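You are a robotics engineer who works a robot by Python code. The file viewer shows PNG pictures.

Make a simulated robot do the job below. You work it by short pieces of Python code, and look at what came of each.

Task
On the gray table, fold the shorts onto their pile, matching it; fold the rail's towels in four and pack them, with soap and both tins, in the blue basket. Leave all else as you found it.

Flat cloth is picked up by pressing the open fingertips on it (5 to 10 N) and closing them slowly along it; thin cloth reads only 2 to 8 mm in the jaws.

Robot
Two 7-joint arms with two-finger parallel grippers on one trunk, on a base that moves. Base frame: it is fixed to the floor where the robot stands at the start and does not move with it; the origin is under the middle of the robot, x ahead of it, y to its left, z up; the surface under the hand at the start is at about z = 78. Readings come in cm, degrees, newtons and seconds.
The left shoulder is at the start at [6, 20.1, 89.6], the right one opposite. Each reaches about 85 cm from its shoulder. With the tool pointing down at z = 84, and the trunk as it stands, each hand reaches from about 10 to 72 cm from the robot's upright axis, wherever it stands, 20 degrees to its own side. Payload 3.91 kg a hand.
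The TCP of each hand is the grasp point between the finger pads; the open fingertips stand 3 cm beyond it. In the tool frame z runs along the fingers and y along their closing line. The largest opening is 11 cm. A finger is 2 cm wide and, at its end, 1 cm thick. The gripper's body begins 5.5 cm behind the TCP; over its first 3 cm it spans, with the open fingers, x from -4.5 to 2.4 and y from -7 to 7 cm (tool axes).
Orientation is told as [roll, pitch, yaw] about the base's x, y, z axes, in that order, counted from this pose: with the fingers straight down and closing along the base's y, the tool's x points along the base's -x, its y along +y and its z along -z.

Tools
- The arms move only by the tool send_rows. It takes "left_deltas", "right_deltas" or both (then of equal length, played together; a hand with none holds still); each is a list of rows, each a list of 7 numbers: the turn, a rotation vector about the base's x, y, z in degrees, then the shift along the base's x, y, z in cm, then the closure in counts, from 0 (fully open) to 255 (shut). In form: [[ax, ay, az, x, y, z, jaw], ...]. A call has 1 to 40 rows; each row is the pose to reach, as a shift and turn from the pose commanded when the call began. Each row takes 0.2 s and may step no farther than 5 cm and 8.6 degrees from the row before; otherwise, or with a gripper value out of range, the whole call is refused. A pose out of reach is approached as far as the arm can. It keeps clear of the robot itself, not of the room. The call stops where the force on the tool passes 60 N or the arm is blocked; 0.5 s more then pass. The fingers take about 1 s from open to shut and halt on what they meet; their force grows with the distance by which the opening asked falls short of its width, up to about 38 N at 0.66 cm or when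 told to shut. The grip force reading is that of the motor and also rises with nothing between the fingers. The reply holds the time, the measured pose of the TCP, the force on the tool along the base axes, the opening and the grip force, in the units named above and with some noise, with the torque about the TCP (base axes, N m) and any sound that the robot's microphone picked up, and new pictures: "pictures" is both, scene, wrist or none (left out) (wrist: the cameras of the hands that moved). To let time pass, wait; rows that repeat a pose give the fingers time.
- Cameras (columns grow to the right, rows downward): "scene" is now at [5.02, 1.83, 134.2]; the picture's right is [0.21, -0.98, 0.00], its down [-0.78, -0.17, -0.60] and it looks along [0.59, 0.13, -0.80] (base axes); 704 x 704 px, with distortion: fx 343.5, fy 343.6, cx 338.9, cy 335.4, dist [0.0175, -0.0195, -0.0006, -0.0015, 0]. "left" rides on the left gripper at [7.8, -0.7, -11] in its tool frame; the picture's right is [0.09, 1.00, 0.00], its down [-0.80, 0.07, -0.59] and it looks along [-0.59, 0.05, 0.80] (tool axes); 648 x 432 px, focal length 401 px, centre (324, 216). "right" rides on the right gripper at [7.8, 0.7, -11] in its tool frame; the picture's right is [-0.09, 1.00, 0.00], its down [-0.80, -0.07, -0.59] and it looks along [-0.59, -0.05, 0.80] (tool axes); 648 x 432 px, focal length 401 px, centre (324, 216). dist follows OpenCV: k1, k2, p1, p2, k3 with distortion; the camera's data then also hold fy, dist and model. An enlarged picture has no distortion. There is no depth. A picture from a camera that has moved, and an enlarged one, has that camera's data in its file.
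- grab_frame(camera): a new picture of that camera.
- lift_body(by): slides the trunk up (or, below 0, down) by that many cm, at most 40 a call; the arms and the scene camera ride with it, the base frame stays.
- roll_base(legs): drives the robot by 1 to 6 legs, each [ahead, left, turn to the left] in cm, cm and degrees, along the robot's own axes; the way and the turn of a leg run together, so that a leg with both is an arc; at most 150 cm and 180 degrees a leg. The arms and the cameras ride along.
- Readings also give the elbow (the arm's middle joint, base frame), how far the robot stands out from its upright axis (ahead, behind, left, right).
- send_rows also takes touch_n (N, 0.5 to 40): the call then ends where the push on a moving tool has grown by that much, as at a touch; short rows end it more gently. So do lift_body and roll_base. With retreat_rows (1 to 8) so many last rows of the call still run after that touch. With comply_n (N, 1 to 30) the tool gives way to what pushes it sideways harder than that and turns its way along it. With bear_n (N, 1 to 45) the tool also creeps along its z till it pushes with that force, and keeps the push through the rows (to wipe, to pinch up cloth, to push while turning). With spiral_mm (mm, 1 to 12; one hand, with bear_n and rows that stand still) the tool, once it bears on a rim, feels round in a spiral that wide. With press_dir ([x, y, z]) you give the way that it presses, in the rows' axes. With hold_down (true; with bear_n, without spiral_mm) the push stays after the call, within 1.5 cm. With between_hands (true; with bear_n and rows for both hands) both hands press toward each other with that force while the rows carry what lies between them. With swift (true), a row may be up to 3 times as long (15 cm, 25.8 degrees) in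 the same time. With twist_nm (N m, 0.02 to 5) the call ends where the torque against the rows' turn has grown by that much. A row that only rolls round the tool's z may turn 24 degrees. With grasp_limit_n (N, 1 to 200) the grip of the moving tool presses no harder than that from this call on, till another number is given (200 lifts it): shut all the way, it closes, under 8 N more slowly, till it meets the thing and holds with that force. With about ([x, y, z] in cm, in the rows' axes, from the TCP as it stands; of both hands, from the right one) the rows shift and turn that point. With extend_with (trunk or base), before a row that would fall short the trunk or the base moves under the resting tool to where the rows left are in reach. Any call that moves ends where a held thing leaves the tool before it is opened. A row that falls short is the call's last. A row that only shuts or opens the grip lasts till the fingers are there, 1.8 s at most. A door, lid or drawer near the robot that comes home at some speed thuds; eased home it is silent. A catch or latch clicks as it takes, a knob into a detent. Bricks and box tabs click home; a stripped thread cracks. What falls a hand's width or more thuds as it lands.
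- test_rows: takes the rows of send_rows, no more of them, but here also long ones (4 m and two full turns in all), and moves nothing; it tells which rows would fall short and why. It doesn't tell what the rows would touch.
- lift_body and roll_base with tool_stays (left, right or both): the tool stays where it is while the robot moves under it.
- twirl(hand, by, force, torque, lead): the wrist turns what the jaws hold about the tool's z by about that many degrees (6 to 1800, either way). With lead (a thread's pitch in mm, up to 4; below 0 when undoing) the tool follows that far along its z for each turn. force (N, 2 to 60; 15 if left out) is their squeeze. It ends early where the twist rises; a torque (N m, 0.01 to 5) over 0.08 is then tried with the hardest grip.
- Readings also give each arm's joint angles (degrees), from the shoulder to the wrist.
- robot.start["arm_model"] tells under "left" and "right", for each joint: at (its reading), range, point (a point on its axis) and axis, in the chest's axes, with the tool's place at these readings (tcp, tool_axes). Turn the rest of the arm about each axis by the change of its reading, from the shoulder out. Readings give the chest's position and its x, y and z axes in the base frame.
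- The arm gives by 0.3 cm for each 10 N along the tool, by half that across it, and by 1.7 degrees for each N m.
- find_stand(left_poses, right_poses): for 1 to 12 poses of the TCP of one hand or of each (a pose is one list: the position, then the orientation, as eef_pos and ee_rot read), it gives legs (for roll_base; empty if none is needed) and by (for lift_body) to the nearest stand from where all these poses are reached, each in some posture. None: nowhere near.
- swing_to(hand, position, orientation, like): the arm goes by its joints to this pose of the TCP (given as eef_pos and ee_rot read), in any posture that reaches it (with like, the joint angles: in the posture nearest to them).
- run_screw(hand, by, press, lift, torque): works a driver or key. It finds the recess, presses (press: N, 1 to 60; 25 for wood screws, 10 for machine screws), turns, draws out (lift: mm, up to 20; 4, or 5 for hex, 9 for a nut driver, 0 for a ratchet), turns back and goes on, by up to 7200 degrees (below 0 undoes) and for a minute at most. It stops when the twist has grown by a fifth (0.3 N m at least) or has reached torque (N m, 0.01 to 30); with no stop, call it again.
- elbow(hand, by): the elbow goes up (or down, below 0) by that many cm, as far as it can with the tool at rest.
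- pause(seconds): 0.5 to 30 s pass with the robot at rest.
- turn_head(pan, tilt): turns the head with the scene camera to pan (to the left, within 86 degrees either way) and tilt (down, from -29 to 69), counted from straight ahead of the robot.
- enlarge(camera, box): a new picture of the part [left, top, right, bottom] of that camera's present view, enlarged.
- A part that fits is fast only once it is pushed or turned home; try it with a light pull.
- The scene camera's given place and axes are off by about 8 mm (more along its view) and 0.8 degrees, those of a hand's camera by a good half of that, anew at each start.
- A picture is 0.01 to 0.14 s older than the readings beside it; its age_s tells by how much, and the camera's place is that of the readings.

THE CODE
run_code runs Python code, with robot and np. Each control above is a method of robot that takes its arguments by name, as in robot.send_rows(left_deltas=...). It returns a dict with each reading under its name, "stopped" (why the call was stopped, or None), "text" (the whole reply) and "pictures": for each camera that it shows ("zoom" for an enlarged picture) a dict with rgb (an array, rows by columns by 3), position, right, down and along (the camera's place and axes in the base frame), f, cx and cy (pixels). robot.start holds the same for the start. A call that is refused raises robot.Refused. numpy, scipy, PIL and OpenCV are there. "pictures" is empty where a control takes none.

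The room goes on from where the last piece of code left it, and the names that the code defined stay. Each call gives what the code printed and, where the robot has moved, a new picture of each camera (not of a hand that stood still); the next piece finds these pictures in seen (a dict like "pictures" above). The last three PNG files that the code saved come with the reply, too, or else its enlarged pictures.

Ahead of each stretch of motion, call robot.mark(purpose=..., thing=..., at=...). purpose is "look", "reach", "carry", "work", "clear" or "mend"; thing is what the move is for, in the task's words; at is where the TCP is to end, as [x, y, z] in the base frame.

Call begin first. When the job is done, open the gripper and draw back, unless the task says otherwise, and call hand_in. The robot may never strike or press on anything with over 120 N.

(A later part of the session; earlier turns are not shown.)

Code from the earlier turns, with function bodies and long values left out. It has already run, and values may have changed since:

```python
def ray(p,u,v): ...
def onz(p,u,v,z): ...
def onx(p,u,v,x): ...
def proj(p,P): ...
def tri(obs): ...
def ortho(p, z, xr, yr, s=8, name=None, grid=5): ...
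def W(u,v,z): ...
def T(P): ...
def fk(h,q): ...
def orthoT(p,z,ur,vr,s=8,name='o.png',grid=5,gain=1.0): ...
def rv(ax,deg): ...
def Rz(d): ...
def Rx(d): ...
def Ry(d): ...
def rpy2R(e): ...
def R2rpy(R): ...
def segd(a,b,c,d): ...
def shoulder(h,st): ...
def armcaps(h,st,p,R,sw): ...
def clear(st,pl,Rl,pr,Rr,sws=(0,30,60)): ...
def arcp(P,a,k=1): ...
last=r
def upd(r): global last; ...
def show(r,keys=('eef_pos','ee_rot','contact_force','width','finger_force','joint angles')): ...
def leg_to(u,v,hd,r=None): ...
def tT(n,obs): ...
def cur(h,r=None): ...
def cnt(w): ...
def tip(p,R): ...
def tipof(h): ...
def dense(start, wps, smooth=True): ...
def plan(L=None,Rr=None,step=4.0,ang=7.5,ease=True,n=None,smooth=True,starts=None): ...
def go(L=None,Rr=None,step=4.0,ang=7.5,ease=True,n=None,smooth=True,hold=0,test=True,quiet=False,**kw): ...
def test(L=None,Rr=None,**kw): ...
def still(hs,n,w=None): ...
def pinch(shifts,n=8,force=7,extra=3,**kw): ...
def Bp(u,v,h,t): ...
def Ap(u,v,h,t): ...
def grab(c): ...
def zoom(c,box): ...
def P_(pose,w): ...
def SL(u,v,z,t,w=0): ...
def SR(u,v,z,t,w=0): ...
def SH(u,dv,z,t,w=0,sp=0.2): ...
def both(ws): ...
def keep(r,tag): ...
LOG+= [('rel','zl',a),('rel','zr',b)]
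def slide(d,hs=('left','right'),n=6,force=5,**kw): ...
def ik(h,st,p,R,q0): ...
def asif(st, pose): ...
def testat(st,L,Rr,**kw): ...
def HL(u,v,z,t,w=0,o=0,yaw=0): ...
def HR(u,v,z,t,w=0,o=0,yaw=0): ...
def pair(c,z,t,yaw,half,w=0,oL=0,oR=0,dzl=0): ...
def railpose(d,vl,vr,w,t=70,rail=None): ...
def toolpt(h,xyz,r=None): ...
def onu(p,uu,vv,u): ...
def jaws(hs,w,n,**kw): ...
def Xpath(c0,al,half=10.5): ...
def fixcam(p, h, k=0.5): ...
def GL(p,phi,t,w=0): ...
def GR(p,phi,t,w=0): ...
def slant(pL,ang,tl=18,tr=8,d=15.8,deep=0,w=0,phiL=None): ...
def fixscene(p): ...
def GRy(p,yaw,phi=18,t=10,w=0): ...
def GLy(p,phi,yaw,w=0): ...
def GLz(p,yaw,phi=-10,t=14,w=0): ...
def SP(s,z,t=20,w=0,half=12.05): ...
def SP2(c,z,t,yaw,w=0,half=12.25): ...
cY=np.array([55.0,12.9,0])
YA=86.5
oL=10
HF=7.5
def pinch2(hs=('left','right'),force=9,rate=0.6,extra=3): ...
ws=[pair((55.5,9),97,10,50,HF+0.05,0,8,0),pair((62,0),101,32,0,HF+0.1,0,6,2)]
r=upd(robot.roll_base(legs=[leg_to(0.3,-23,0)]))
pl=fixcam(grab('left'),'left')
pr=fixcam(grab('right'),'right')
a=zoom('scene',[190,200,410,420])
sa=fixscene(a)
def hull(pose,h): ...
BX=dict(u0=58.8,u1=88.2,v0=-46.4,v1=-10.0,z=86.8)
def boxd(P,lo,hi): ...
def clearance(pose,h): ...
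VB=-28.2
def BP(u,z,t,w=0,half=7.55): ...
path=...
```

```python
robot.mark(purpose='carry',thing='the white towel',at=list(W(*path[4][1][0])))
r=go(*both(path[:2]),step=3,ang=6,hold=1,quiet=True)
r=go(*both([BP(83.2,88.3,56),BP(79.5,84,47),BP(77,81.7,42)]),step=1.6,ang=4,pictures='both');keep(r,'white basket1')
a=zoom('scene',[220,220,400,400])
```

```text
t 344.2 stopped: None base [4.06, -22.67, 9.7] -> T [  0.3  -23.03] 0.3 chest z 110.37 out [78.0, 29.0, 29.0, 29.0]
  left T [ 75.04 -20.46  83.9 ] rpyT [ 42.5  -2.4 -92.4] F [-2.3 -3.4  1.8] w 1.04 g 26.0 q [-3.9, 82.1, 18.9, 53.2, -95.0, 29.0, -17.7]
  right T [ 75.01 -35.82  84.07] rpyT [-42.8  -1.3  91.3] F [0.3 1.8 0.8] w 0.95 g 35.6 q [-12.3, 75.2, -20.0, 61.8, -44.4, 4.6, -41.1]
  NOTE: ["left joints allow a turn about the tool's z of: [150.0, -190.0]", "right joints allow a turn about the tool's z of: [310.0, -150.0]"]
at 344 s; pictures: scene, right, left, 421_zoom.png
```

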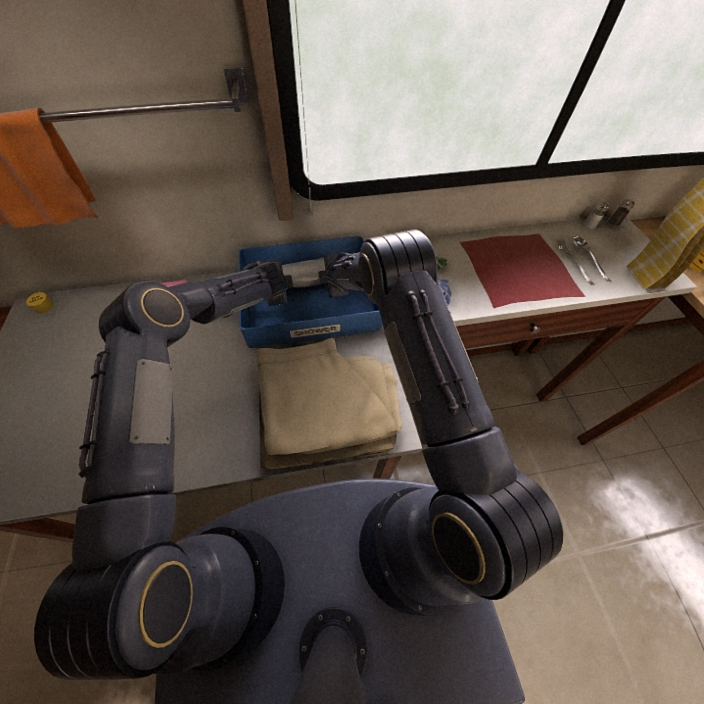

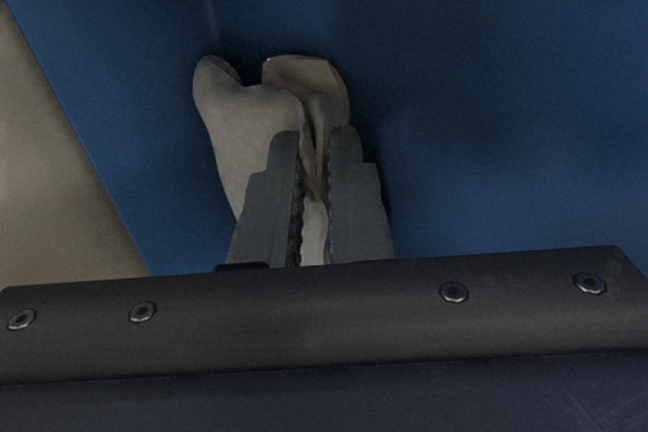

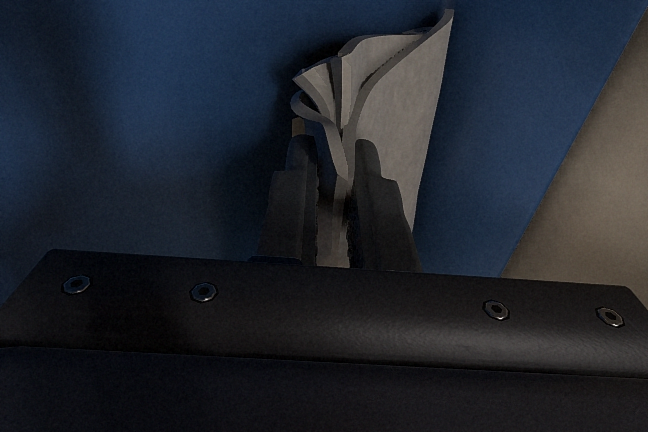

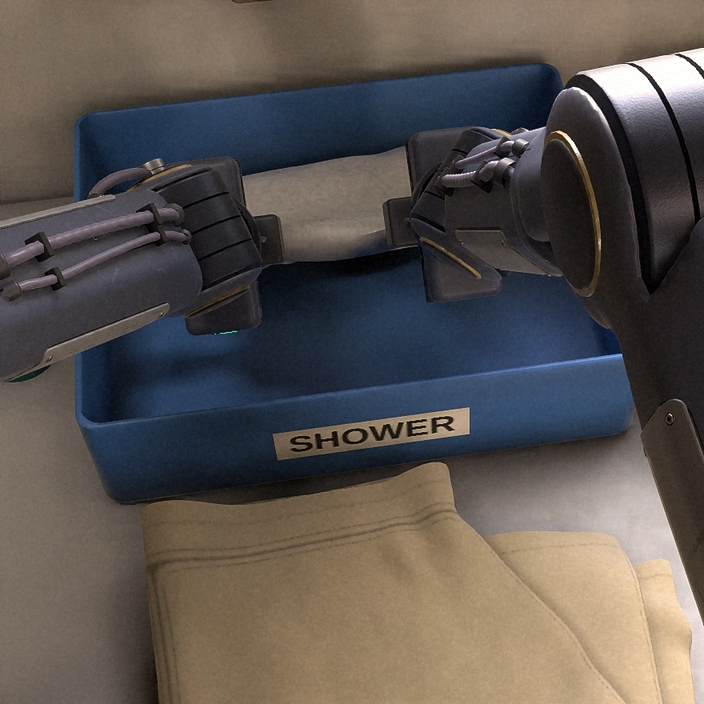

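```python
import inspect
print(tipof('left'), tipof('right'))
from PIL import Image
for c in ['scene','left','right']:
    r=robot.grab_frame(camera=c)
    Image.fromarray(r['pictures'][c]['rgb']).save(f'/tmp/now_{c}.png')
```

```text
[ 77.06 -20.64  81.69] [ 77.04 -35.73  81.87]
at 344 s; pictures: now_scene.png, now_left.png, now_right.png
```

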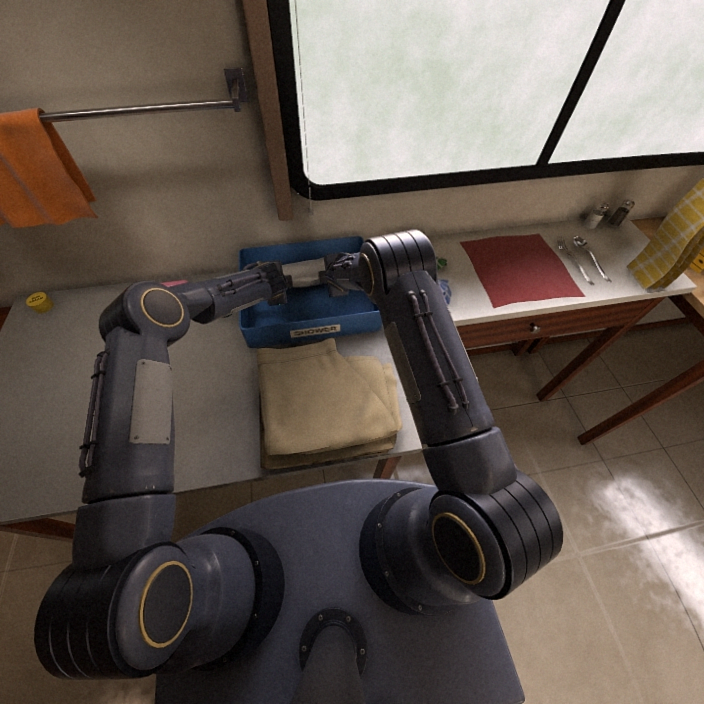

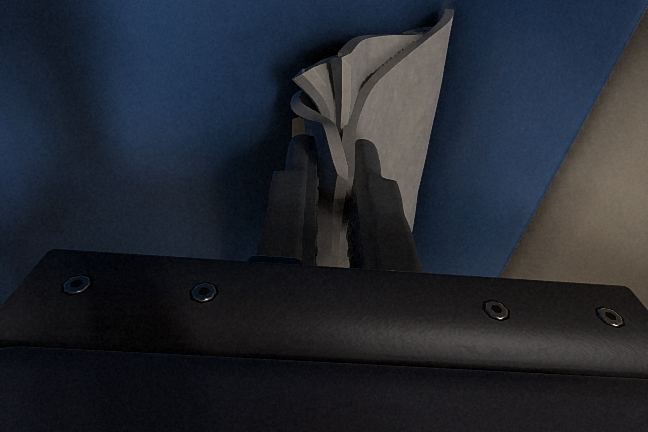

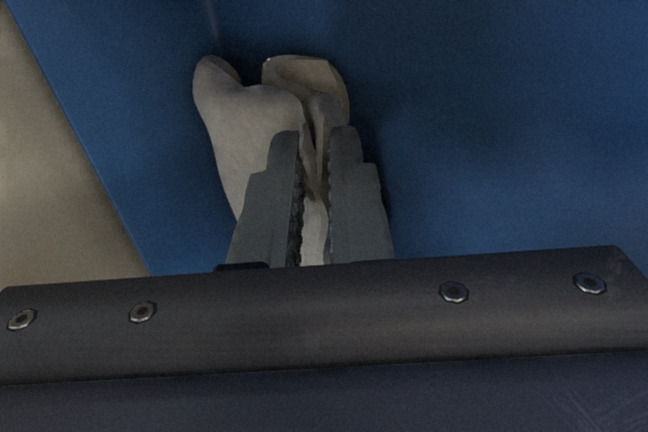

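```python
zl=zoom('left',[240,0,480,200]); zr=zoom('right',[170,20,410,220]); zs=zoom('scene',[225,215,385,355])
def sv(p,n,g=1.0): Image.fromarray(np.clip(p['rgb'].astype(float)*g,0,255).astype(np.uint8)).save(n)
sv(zl,'/tmp/zl.png',2.0); sv(zr,'/tmp/zr.png',2.0); sv(zs,'/tmp/zs.png',1.4)
print(zl['rgb'].shape)
```

```text
(432, 648, 3)
at 344 s; pictures: zl.png, zr.png, zs.png
```

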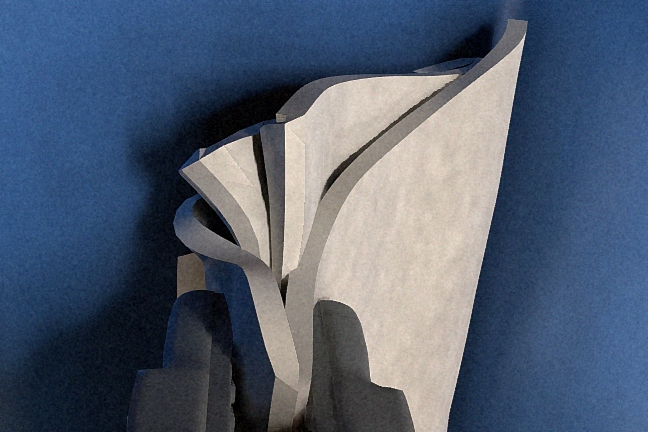

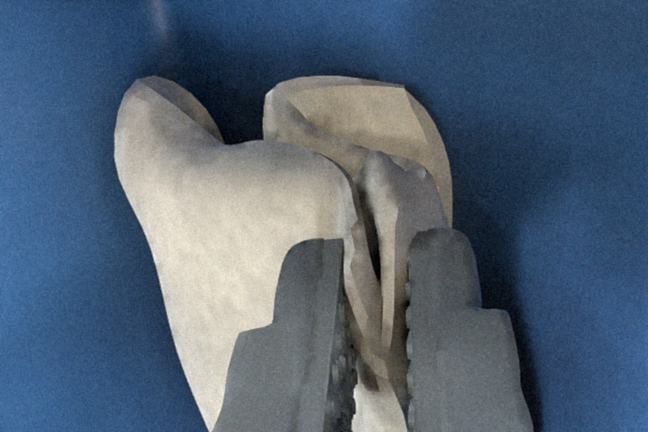

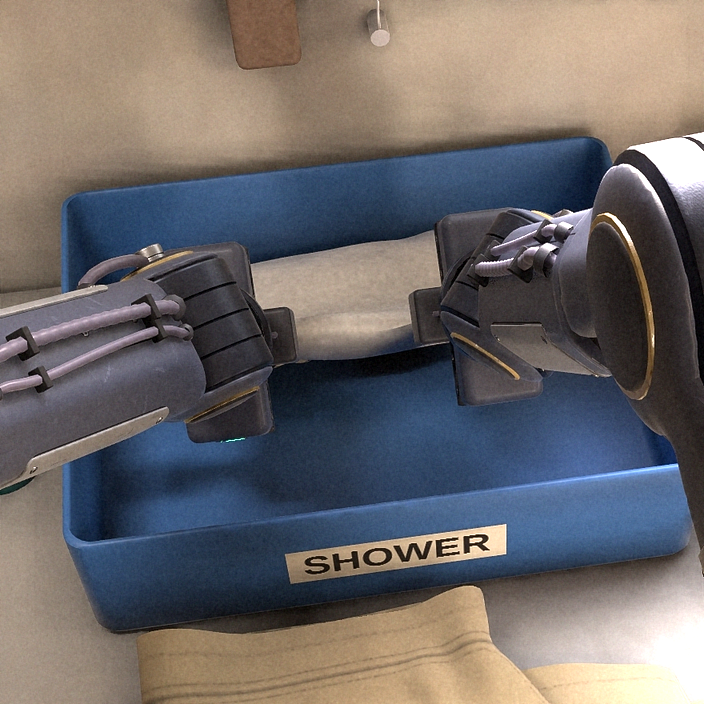

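```python
ql=fixcam(zl,'left'); qr=fixcam(zr,'right')
print('cam',T(ql['position']),T(qr['position']))
for n,(x,y) in dict(top=(520,20),l2=(470,62),l2b=(280,118),l3=(180,170),l3b=(200,150),curl=(178,222),tuck=(180,256),ftip_lo=(205,292),ftip_up=(335,300)).items():
    print('L',n,[T(onz(ql,x,y,z)).round(1) for z in (78.7,80,81.7)])
for n,(x,y) in dict(top=(145,78),low1=(275,85),low2=(403,86),low3=(450,180),ftip_lo=(440,230),ftip_up=(315,240)).items():
    print('R',n,[T(onz(qr,x,y,z)).round(1) for z in (78.7,80,81.7)])
print(list(LOG.keys()) if isinstance(LOG,dict) else len(LOG))
```

```text
cam [ 67.25 -12.09  91.21] [ 67.04 -43.75  91.55]
L top [array([ 87.9, -16.9,  78.7]), array([ 85.8, -16.4,  80. ]), array([ 82.9, -15.8,  81.7])]
L l2 [array([ 86.2, -17.7,  78.7]), array([ 84.2, -17.1,  80. ]), array([ 81.6, -16.3,  81.7])]
L l2b [array([ 80. , -18. ,  78.7]), array([ 78.6, -17.3,  80. ]), array([ 76.9, -16.5,  81.7])]
L l3 [array([ 77.4, -18.5,  78.7]), array([ 76.4, -17.8,  80. ]), array([ 75. , -17. ,  81.7])]
L l3b [array([ 77.9, -18.2,  78.7]), array([ 76.8, -17.6,  80. ]), array([ 75.3, -16.7,  81.7])]
L curl [array([ 77.4, -19.5,  78.7]), array([ 76.4, -18.8,  80. ]), array([ 75. , -17.8,  81.7])]
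L tuck [array([ 77.5, -20.3,  78.7]), array([ 76.4, -19.4,  80. ]), array([ 75. , -18.3,  81.7])]
L ftip_lo [array([ 78.2, -21.3,  78.7]), array([ 77.1, -20.4,  80. ]), array([ 75.6, -19.1,  81.7])]
L ftip_up [array([ 82.6, -22.9,  78.7]), array([ 81. , -21.8,  80. ]), array([ 78.9, -20.3,  81.7])]
R top [array([ 88.6, -36.6,  78.7]), array([ 86.5, -37.4,  80. ]), array([ 83.6, -38.3,  81.7])]
R low1 [array([ 83.1, -37.3,  78.7]), array([ 81.5, -38. ,  80. ]), array([ 79.4, -38.8,  81.7])]
R low2 [array([ 79.1, -38. ,  78.7]), array([ 77.9, -38.5,  80. ]), array([ 76.3, -39.3,  81.7])]
R low3 [array([ 78. , -36.2,  78.7]), array([ 76.9, -37. ,  80. ]), array([ 75.4, -38. ,  81.7])]
R ftip_lo [array([ 78.3, -35. ,  78.7]), array([ 77.2, -35.9,  80. ]), array([ 75.7, -37.1,  81.7])]
R ftip_up [array([ 82.6, -33.5,  78.7]), array([ 81. , -34.6,  80. ]), array([ 78.9, -35.9,  81.7])]
106
at 344 s; pictures: none, as the robot has not moved
```

```python
for i in range(len(LOG)-6,len(LOG)):
    e=LOG[i]
    print(i,type(e), list(e.keys())[:6] if isinstance(e,dict) else [type(x) for x in e])
for u,z,t in [(72.5,80.3,40),(72.5,80.3,35),(72.5,80.3,30),(71,80.3,30),(71,80.3,25),(70,80.3,20),(70,84,30),(71,85,35),(85,90,60),(85.5,88,60),(85.5,88,65)]:
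    p=BP(u,z,t); p2=BP(u,z,t,3)
    print((u,z,t),clearance(p[0],'left'),clearance(p[1],'right'),clearance(p2[0],'left')['near'])
```

```text
100 <class 'tuple'> [<class 'str'>, <class 'str'>, <class 'dict'>]
101 <class 'tuple'> [<class 'str'>, <class 'str'>, <class 'dict'>]
102 <class 'tuple'> [<class 'str'>, <class 'str'>, <class 'dict'>]
103 <class 'tuple'> [<class 'str'>, <class 'str'>, <class 'dict'>]
104 <class 'tuple'> [<class 'str'>, <class 'str'>, <class 'dict'>]
105 <class 'tuple'> [<class 'str'>, <class 'str'>, <class 'dict'>]
(72.5, 80.3, 40) {'near': 0.0, 'far': 15.7, 'left': 1.3, 'right': 21.1, 'frame': 13.5, 'low': 82.2} {'near': 0.0, 'far': 15.8, 'left': 20.9, 'right': 1.4, 'frame': 15.2, 'low': 82.2} 0.0
(72.5, 80.3, 35) {'near': 0.2, 'far': 14.8, 'left': 2.1, 'right': 21.1, 'frame': 12.6, 'low': 83.1} {'near': 0.2, 'far': 14.9, 'left': 20.9, 'right': 2.2, 'frame': 14.4, 'low': 83.2} 0.2
(72.5, 80.3, 30) {'near': 1.2, 'far': 13.9, 'left': 2.8, 'right': 21.1, 'frame': 11.9, 'low': 84.0} {'near': 1.2, 'far': 13.9, 'left': 20.9, 'right': 2.9, 'frame': 13.8, 'low': 84.1} 1.2
(71, 80.3, 30) {'near': 0.0, 'far': 15.3, 'left': 2.8, 'right': 21.1, 'frame': 13.2, 'low': 84.0} {'near': 0.0, 'far': 15.4, 'left': 20.9, 'right': 2.9, 'frame': 14.9, 'low': 84.1} 0.0
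(71, 80.3, 25) {'near': 1.0, 'far': 14.4, 'left': 3.4, 'right': 21.1, 'frame': 12.4, 'low': 84.9} {'near': 1.0, 'far': 14.4, 'left': 21.0, 'right': 3.6, 'frame': 14.3, 'low': 85.0} 1.0
(70, 80.3, 20) {'near': 0.9, 'far': 14.4, 'left': 4.0, 'right': 21.1, 'frame': 12.4, 'low': 85.8} {'near': 1.0, 'far': 14.4, 'left': 21.0, 'right': 4.1, 'frame': 14.2, 'low': 85.8} 0.9
(70, 84, 30) {'near': 1.0, 'far': 17.6, 'left': 6.5, 'right': 21.4, 'frame': 12.8, 'low': 87.7} {'near': 1.0, 'far': 17.7, 'left': 21.3, 'right': 6.6, 'frame': 14.6, 'low': 87.8} 1.0
(71, 85, 35) {'near': 1.5, 'far': 18.1, 'left': 6.8, 'right': 21.5, 'frame': 12.6, 'low': 87.8} {'near': 1.5, 'far': 18.1, 'left': 21.4, 'right': 6.9, 'frame': 14.4, 'low': 87.9} 1.5
(85, 90, 60) {'near': 10.6, 'far': 12.6, 'left': 7.3, 'right': 21.9, 'frame': 3.2, 'low': 88.1} {'near': 10.6, 'far': 12.5, 'left': 21.7, 'right': 7.5, 'frame': 7.7, 'low': 88.1} 10.6
(85.5, 88, 60) {'near': 9.5, 'far': 11.3, 'left': 5.4, 'right': 21.4, 'frame': 2.8, 'low': 86.1} {'near': 9.5, 'far': 11.2, 'left': 21.3, 'right': 5.5, 'frame': 7.5, 'low': 86.1} 9.5
(85.5, 88, 65) {'near': 7.5, 'far': 11.3, 'left': 4.4, 'right': 21.3, 'frame': 3.6, 'low': 85.2} {'near': 7.5, 'far': 11.2, 'left': 21.2, 'right': 4.5, 'frame': 7.8, 'low': 85.2} 7.5
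at 344 s; pictures: none, as the robot has not moved
```

```python
ims=[]
for i in range(len(LOG)-8,len(LOG)):
    t,k,p=LOG[i]; print(i,t,k,T(p['position']).round(1))
    if k in('left','right'): ims.append(np.clip(p['rgb'].astype(float)*1.7,0,255).astype(np.uint8))
ims=ims[-6:]
if len(ims)%2: ims=ims[1:]
Image.fromarray(np.vstack([np.hstack(ims[i:i+2]) for i in range(0,len(ims),2)])).save('/tmp/hist.png')
```

```text
98 Y2 pinched left [37.4 13.3 91.3]
99 Y2 lift scene [  6.3   3.3 154.7]
100 Y2 lift right [ 70.3  11.2 104.6]
101 Y2 lift left [ 37.4  13.4 103.4]
102 at basket scene [  5.5 -24.5 154.7]
103 white basket1 scene [  5.6 -24.4 154.7]
104 white basket1 right [ 67.3 -44.   91.5]
105 white basket1 left [ 67.4 -12.   91.2]
at 344 s; pictures: hist.png
```

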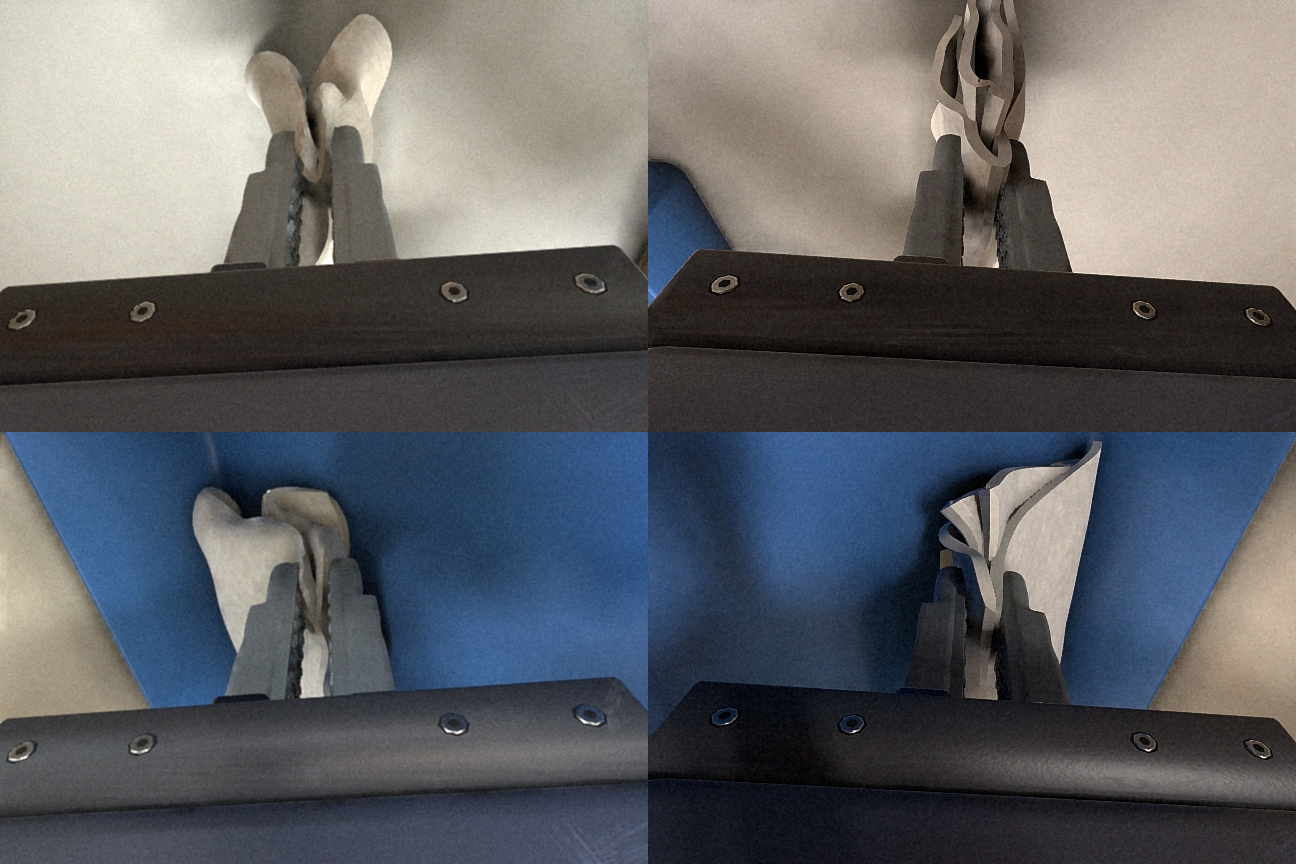

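```python
robot.mark(purpose='mend',thing='white towel',at=list(map(float,W(83.5,VB,89.5))))
r=go(*both([BP(80,86.5,50),BP(83.5,89.5,58)]),step=2.5,hold=2,pictures='both'); keep(r,'white rehang')
zl=zoom('left',[200,0,480,220]); zr=zoom('right',[170,0,450,220]); zs=zoom('scene',[225,195,385,355])
sv(zl,'/tmp/zl.png',1.8); sv(zr,'/tmp/zr.png',1.8); sv(zs,'/tmp/zs.png',1.4)
```

```text
t 345.9 stopped: None base [4.06, -22.68, 9.7] -> T [  0.3  -23.04] 0.3 chest z 110.3 out [84.0, 29.0, 29.0, 29.0]
  left T [ 80.93 -20.48  91.12] rpyT [ 57.5  -1.8 -92.2] F [-3.6 -2.9  1.5] w 1.03 g 26.0 q [-7.3, 81.7, 15.1, 45.5, -109.5, 24.8, -3.9]
  right T [ 80.89 -35.82  90.98] rpyT [-57.3  -1.3  91.9] F [-0.   1.2  0. ] w 0.93 g 35.4 q [-18.3, 78.3, -35.9, 54.7, -38.0, -5.0, -34.5]
  NOTE: ["left joints allow a turn about the tool's z of: [170.0, -210.0]", "right joints allow a turn about the tool's z of: [360.0, -230.0]"]
at 347 s; pictures: scene, right, left, zl.png, zr.png, zs.png
```

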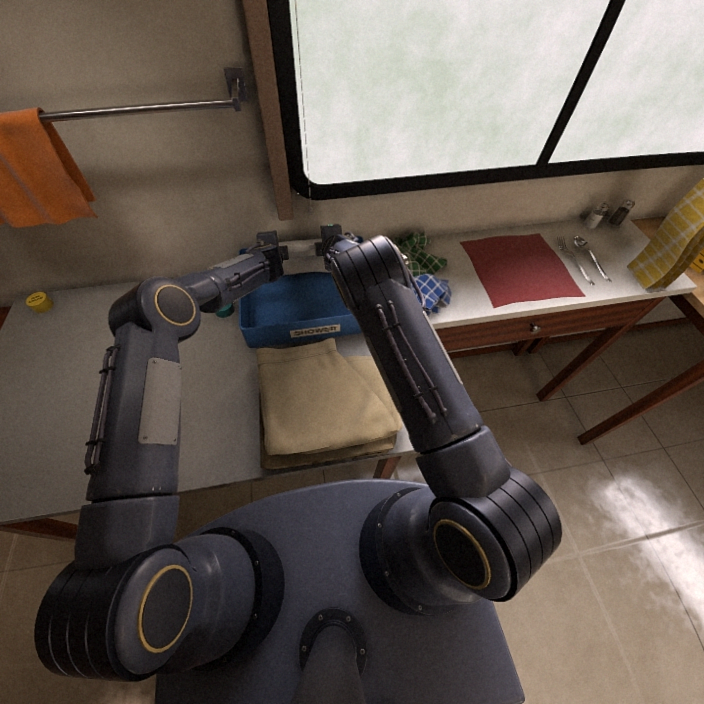

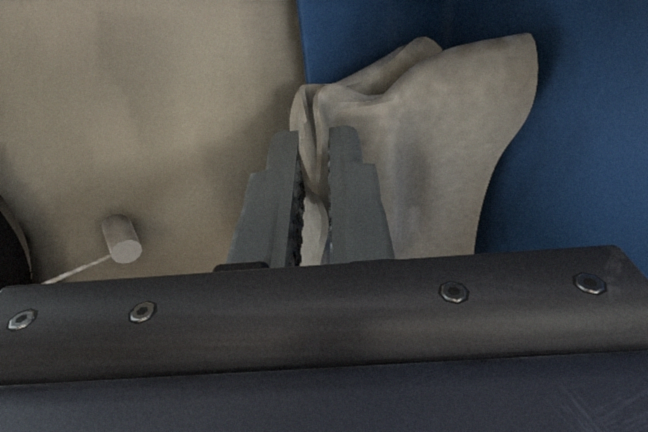

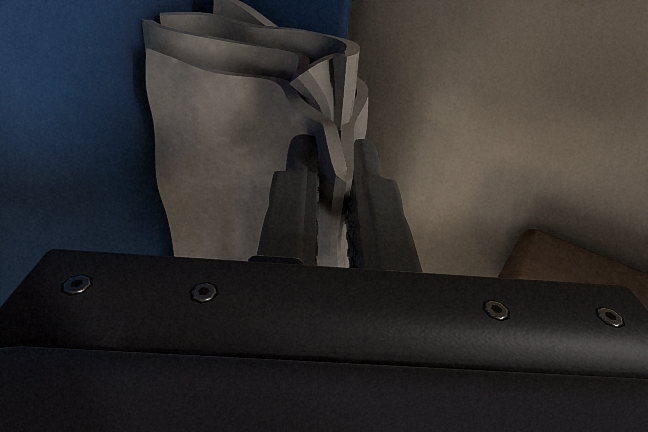

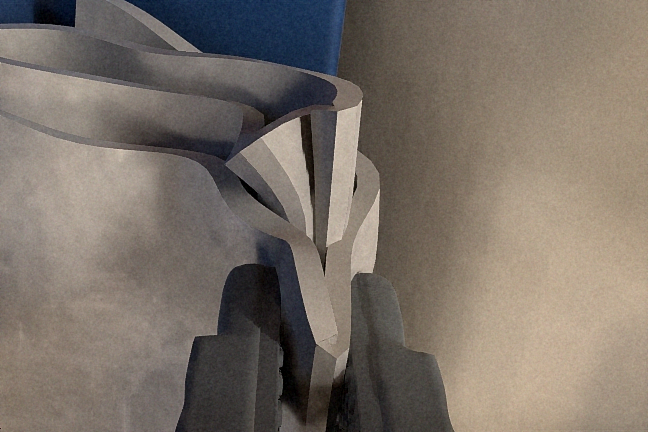

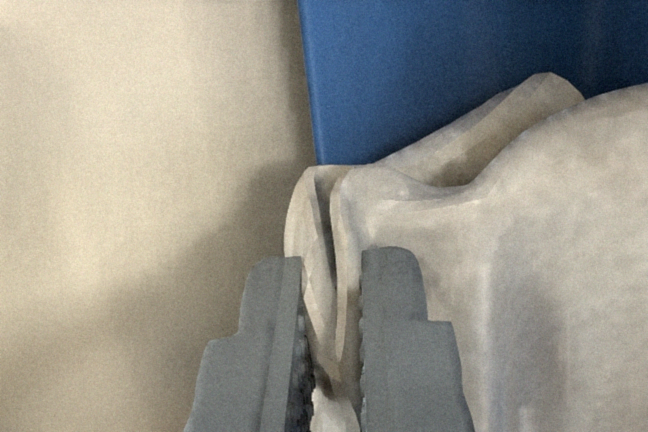

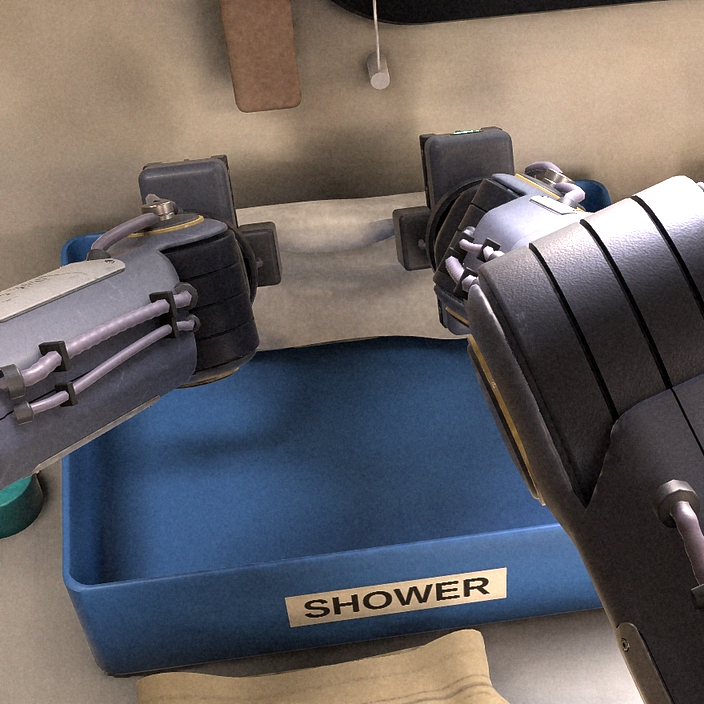

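```python
def onv(p,x,y,v):
    o,d=ray(p,x,y);o=T(o);d=T(d);return o+d*(v-o[1])/d[1]
pl=fixcam(grab('left'),'left');pr=fixcam(grab('right'),'right');ps=fixscene(zs)
for n,(x,y) in dict(low_out=(147,50),low_in=(143,20),up_in=(160,14),up_out=(213,0)).items(): print('L',n,[onv(pl,x,y,v).round(1) for v in (-17,-17.7,-18.5)])
for n,(x,y) in dict(low=(530,35),up=(425,38)).items(): print('R',n,[onv(pr,x,y,v).round(1) for v in (-38,-38.7,-39.4)])
for z in (79,80,81,82): print(z,T(onz(ps,270,349,z)).round(1),T(onz(ps,460,337,z)).round(1))
```

```text
L low_out [array([ 79.9, -17. ,  84.1]), array([ 81.1, -17.7,  82.3]), array([ 82.5, -18.5,  80.3])]
L low_in [array([ 82. , -17. ,  81.2]), array([ 83.5, -17.7,  79. ]), array([ 85.3, -18.5,  76.5])]
L up_in [array([ 83. , -17. ,  80.9]), array([ 84.7, -17.7,  78.7]), array([ 86.7, -18.5,  76.1])]
L up_out [array([ 86.5, -17. ,  80.4]), array([ 88.8, -17.7,  78. ]), array([ 91.3, -18.5,  75.4])]
R low [array([ 81.9, -38. ,  79. ]), array([ 80.6, -38.7,  81.1]), array([ 79.3, -39.4,  83.2])]
R up [array([ 85. , -38. ,  82.2]), array([ 83.3, -38.7,  83.9]), array([ 81.7, -39.4,  85.6])]
79 [ 83.1 -22.2  79. ] [ 82.1 -35.4  79. ]
80 [ 82.1 -22.3  80. ] [ 81.1 -35.3  80. ]
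81 [ 81.1 -22.3  81. ] [ 80.1 -35.2  81. ]
82 [ 80.1 -22.4  82. ] [ 79.1 -35.   82. ]
at 347 s; pictures: none, as the robot has not moved
```

```python
pth=[BP(84.6,88.3,54),BP(83.3,86.6,50),BP(79,85.7,43),BP(75.3,84.8,36)]
for p in pth: print(clearance(p[0],'left'))
robot.mark(purpose='carry',thing='white towel',at=list(map(float,W(75.3,VB,84.8))))
r=go(*both(pth),step=1.6,hold=1,pictures='both'); keep(r,'white drag')
zl=zoom('left',[170,0,500,220]); zr=zoom('right',[150,0,480,220])
sv(zl,'/tmp/zl.png',1.8); sv(zr,'/tmp/zr.png',1.8)
```

```text
{'near': 10.4, 'far': 12.1, 'left': 6.9, 'right': 21.7, 'frame': 2.6, 'low': 87.6}
{'near': 9.2, 'far': 11.9, 'left': 5.9, 'right': 21.5, 'frame': 3.1, 'low': 86.6}
{'near': 6.8, 'far': 13.4, 'left': 6.2, 'right': 21.5, 'frame': 6.1, 'low': 87.0}
{'near': 4.7, 'far': 14.6, 'left': 6.4, 'right': 21.5, 'frame': 8.6, 'low': 87.5}
t 349.1 stopped: None base [4.06, -22.68, 9.7] -> T [  0.3  -23.04] 0.3 chest z 110.3 out [76.0, 29.0, 29.0, 29.0]
  left T [ 73.48 -20.56  87.13] rpyT [ 36.4  -2.4 -91.7] F [-1.8 -2.5  0.7] w 1.01 g 25.0 q [-3.5, 77.6, 23.6, 55.4, -83.4, 36.4, -29.5]
  right T [ 73.59 -35.91  87.24] rpyT [-36.8  -1.2  91.2] F [0.3 1.6 0. ] w 0.93 g 35.2 q [-7.9, 68.5, -7.7, 63.5, -45.2, 16.8, -49.8]
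  NOTE: ["left joints allow a turn about the tool's z of: [140.0, -270.0]", "right joints allow a turn about the tool's z of: [300.0, -130.0]"]
at 349 s; pictures: scene, right, left, zl.png, zr.png
```

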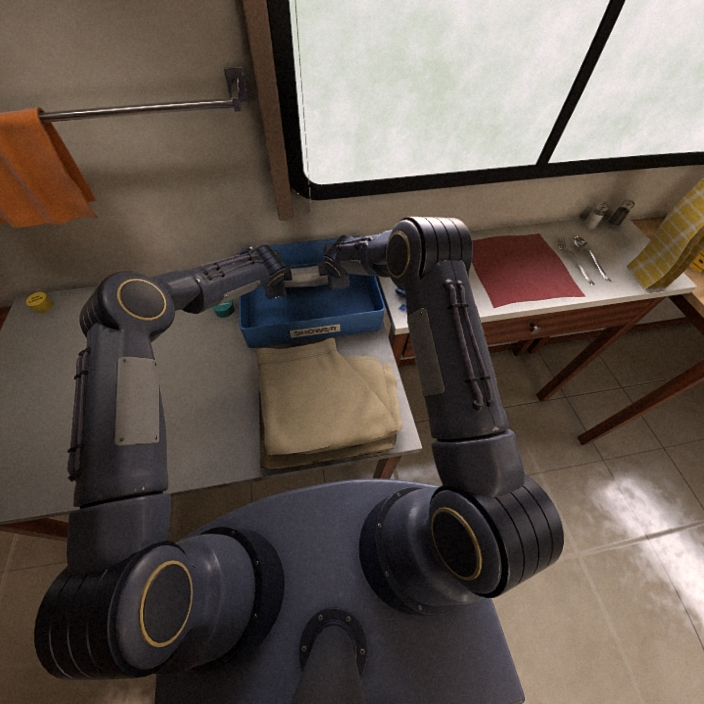

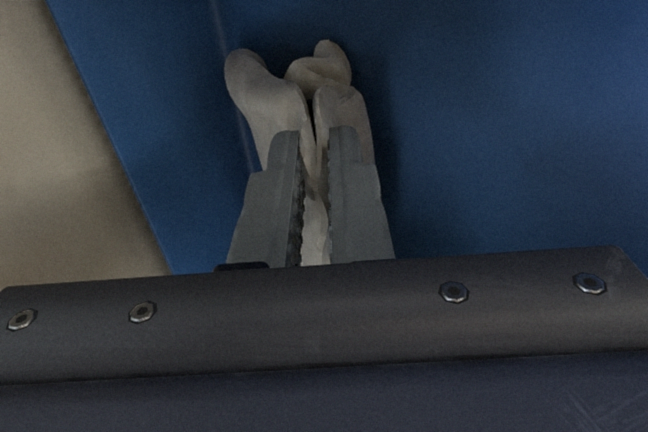

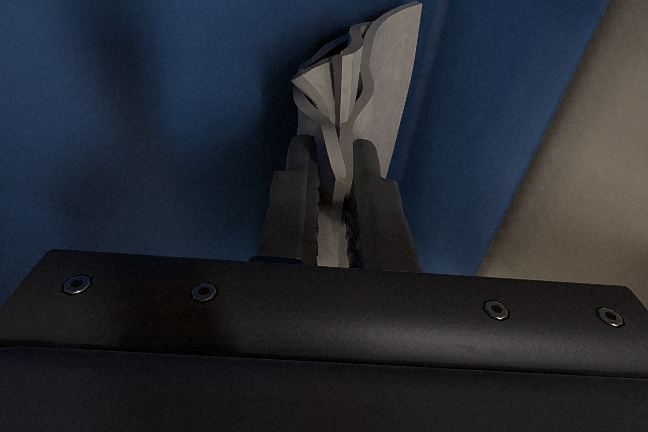

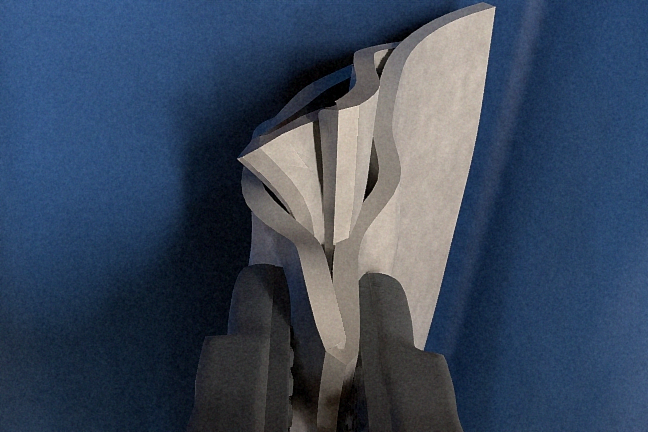

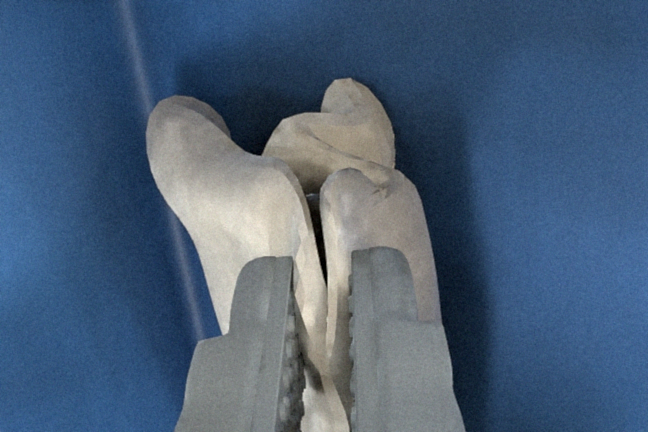

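```python
ql=fixcam(zl,'left'); qr=fixcam(zr,'right')
for n,(x,y) in dict(top=(490,8),l2=(392,45),low=(352,68),lowbend=(255,135)).items():
    print('L',n,[T(onz(ql,x,y,z)).round(1) for z in (78.7,80,81.7)])
for n,(x,y) in dict(top=(165,98),low_end=(342,80),low_bend=(275,130),low_edge=(394,150)).items():
    print('R',n,[T(onz(qr,x,y,z)).round(1) for z in (78.7,80,81.7)])
z2=zoom('right',[260,20,400,130]); sv(z2,'/tmp/z2.png',2.0)
z3=zoom('left',[270,0,430,120]); sv(z3,'/tmp/z3.png',2.4)
zs=zoom('scene',[245,225,375,335]); sv(zs,'/tmp/zs.png',1.4)
```

```text
L top [array([ 85.4, -17. ,  78.7]), array([ 83.9, -16.7,  80. ]), array([ 81.9, -16.2,  81.7])]
L l2 [array([ 81.9, -17.7,  78.7]), array([ 80.6, -17.3,  80. ]), array([ 79.1, -16.7,  81.7])]
L low [array([ 80.6, -18.2,  78.7]), array([ 79.5, -17.7,  80. ]), array([ 78. , -17.1,  81.7])]
L lowbend [array([ 77.6, -19.5,  78.7]), array([ 76.7, -19. ,  80. ]), array([ 75.6, -18.2,  81.7])]
R top [array([ 86.2, -36.6,  78.7]), array([ 84.7, -37.2,  80. ]), array([ 82.7, -37.9,  81.7])]
R low_end [array([ 79.3, -37.9,  78.7]), array([ 78.3, -38.3,  80. ]), array([ 77. , -38.9,  81.7])]
R low_bend [array([ 81.8, -36.2,  78.7]), array([ 80.7, -36.8,  80. ]), array([ 79.1, -37.6,  81.7])]
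R low_edge [array([ 77.8, -36.3,  78.7]), array([ 76.9, -36.9,  80. ]), array([ 75.8, -37.6,  81.7])]
at 349 s; pictures: z2.png, z3.png, zs.png
```

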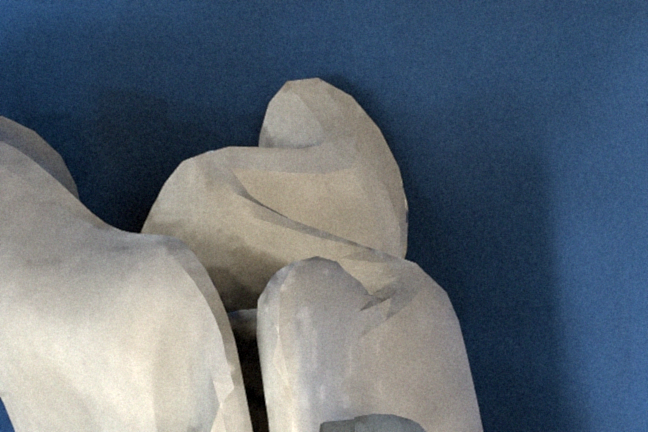

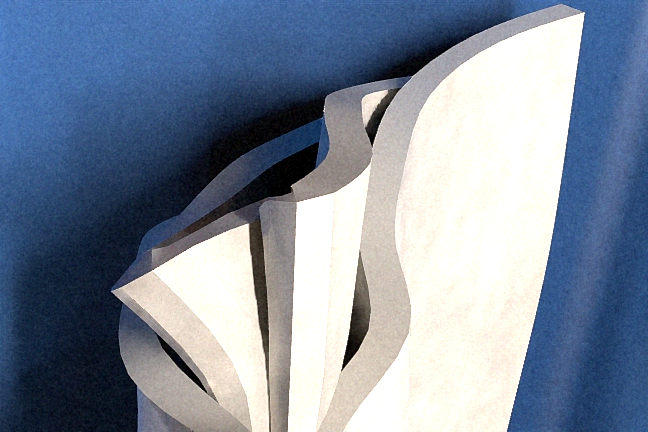

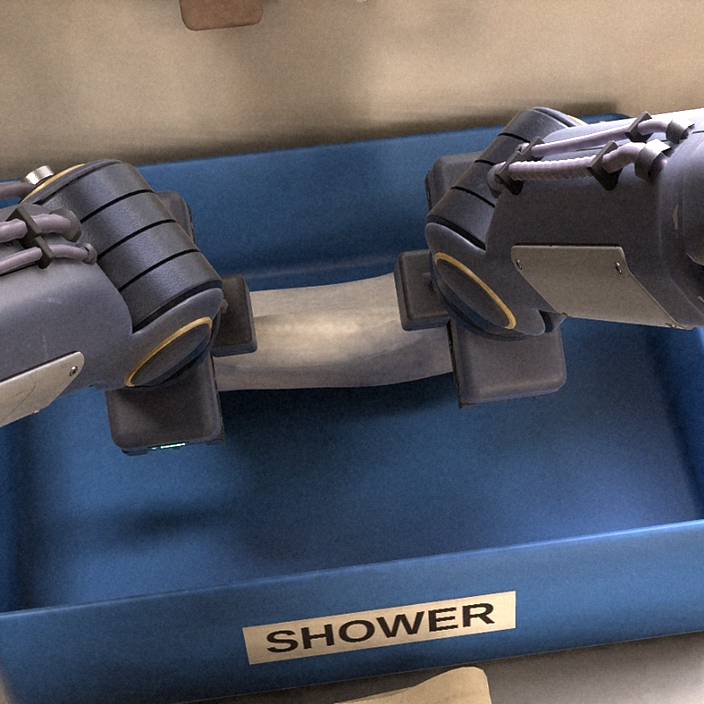

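```python
pth=[BP(72.6,85.0,32),BP(71.6,82.8,28),BP(71.3,80.3,25)]
outp=[BP(71.4,80.7,25,3),BP(69.8,82.0,21,3),BP(68.3,84.5,20,3),BP(66,95,20,3)]
for p in pth+outp: print(clearance(p[0],'left'))
print(robot.test_rows(**plan(*both(pth+outp),3,7.5,True,None,True))['text'])
```

```text
{'near': 3.2, 'far': 16.2, 'left': 7.2, 'right': 21.6, 'frame': 10.4, 'low': 88.4}
{'near': 2.0, 'far': 15.3, 'left': 5.5, 'right': 21.3, 'frame': 11.3, 'low': 86.9}
{'near': 1.1, 'far': 14.1, 'left': 3.4, 'right': 21.1, 'frame': 12.2, 'low': 84.9}
{'near': 1.5, 'far': 14.1, 'left': 3.8, 'right': 21.1, 'frame': 11.9, 'low': 85.3}
{'near': 1.0, 'far': 15.3, 'left': 5.6, 'right': 21.3, 'frame': 12.2, 'low': 87.3}
{'near': 3.2, 'far': 17.5, 'left': 7.9, 'right': 21.7, 'frame': 12.6, 'low': 90.0}
{'near': 13.8, 'far': 25.7, 'left': 15.6, 'right': 26.3, 'frame': 14.6, 'low': 100.5}
every row is in reach
at 349 s; pictures: scene
```

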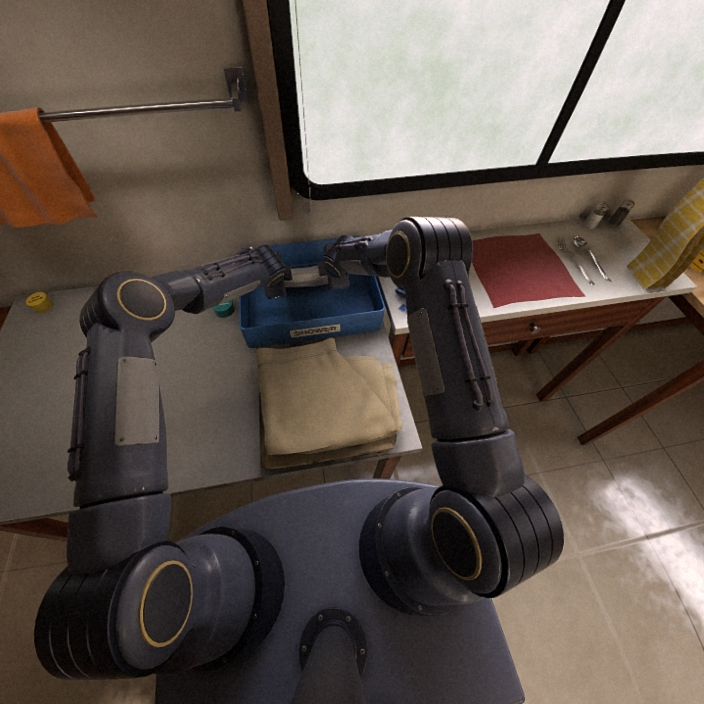

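```python
robot.mark(purpose='carry',thing='white towel',at=list(map(float,W(71.3,VB,80.3))))
r=go(*both(pth),step=1.5,hold=1,pictures='both'); keep(r,'white down')
zl=zoom('left',[200,0,530,220]); zr=zoom('right',[120,0,450,220])
sv(zl,'/tmp/zl.png',1.8); sv(zr,'/tmp/zr.png',1.8)
```

```text
t 350.8 stopped: None base [4.05, -22.67, 9.7] -> T [  0.29 -23.03] 0.3 chest z 110.32 out [72.0, 29.0, 30.0, 29.0]
  left T [ 70.05 -20.44  83.34] rpyT [ 25.5  -3.  -91.7] F [-2.  -2.7  5.1] w 0.99 g 24.8 q [-0.7, 80.5, 28.4, 54.7, -75.5, 43.4, -39.0]
  right T [ 70.   -35.81  83.33] rpyT [-25.  -2.  91.] F [-1.7  2.5  6.6] w 0.93 g 35.3 q [-2.8, 70.5, 0.8, 62.3, -41.2, 28.0, -58.2]
  NOTE: ["left joints allow a turn about the tool's z of: [130.0, -270.0]", "right joints allow a turn about the tool's z of: [290.0, -120.0]"]
at 353 s; pictures: scene, right, left, zl.png, zr.png
```

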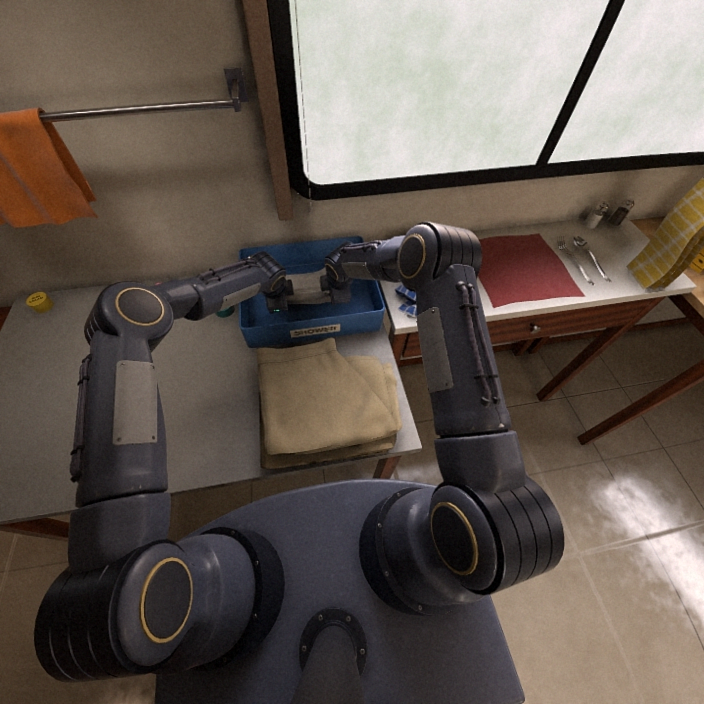

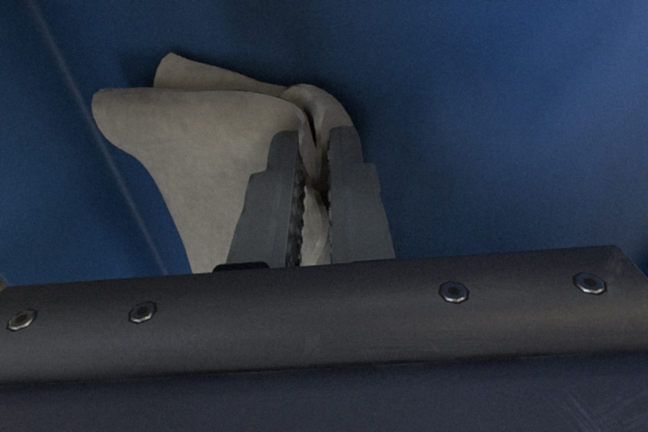

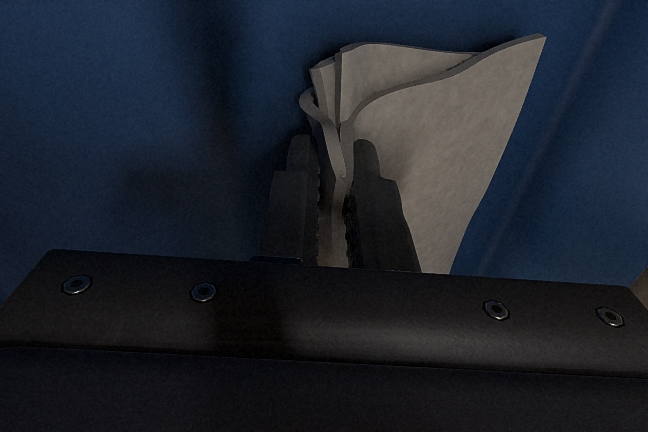

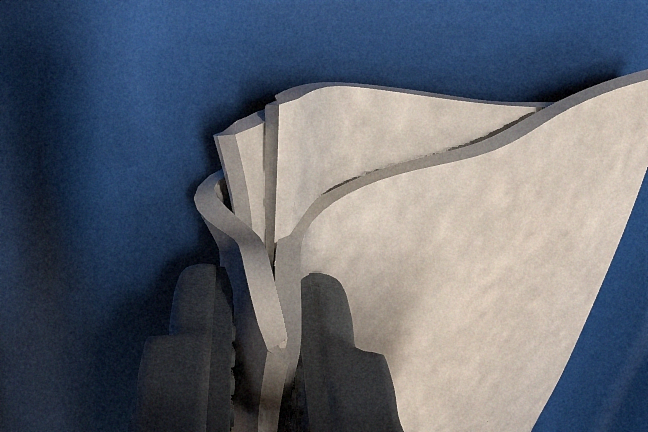

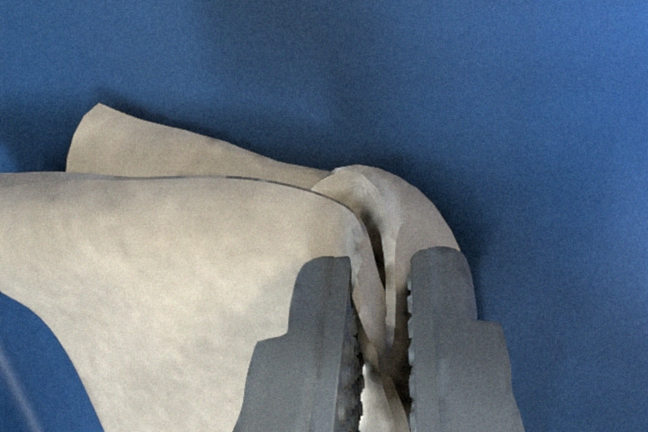

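```python
robot.mark(purpose='clear',thing='white towel',at=list(map(float,W(64,VB,97))))
outp=[BP(71.4,81.0,25,3),BP(69.7,82.0,21,3),BP(68.0,84.0,18,3),BP(66.5,89,20,3),BP(64,97,22,3)]
for p in outp: print(clearance(p[0],'left')['near'],end=' ')
r=go(*both(outp[:1]),n=3,ease=False,hold=1,quiet=True,pictures='none')
r=go(*both(outp[1:]),step=2.2,pictures='both'); keep(r,'white released')
```

```text
1.6 0.9 3.0 7.9 16.0 t 358.3 stopped: None base [4.06, -22.68, 9.7] -> T [  0.3  -23.04] 0.3 chest z 110.29 out [66.0, 29.0, 33.0, 32.0]
  left T [ 62.85 -20.57  99.74] rpyT [ 22.3  -2.6 -91.2] F [-1.2 -0.5  0.5] w 2.98 g 0.1 q [-1.9, 57.4, 35.0, 73.8, -66.9, 57.1, -35.5]
  right T [ 62.87 -35.82  99.74] rpyT [-21.7  -1.7  90.9] F [ 0.1 -0.6  0.2] w 3.04 g 0.1 q [-7.7, 45.0, 4.6, 80.3, -37.6, 41.4, -58.0]
  NOTE: ["left joints allow a turn about the tool's z of: [140.0, -270.0]", "right joints allow a turn about the tool's z of: [290.0, -130.0]"]
at 358 s; pictures: scene, right, left
```

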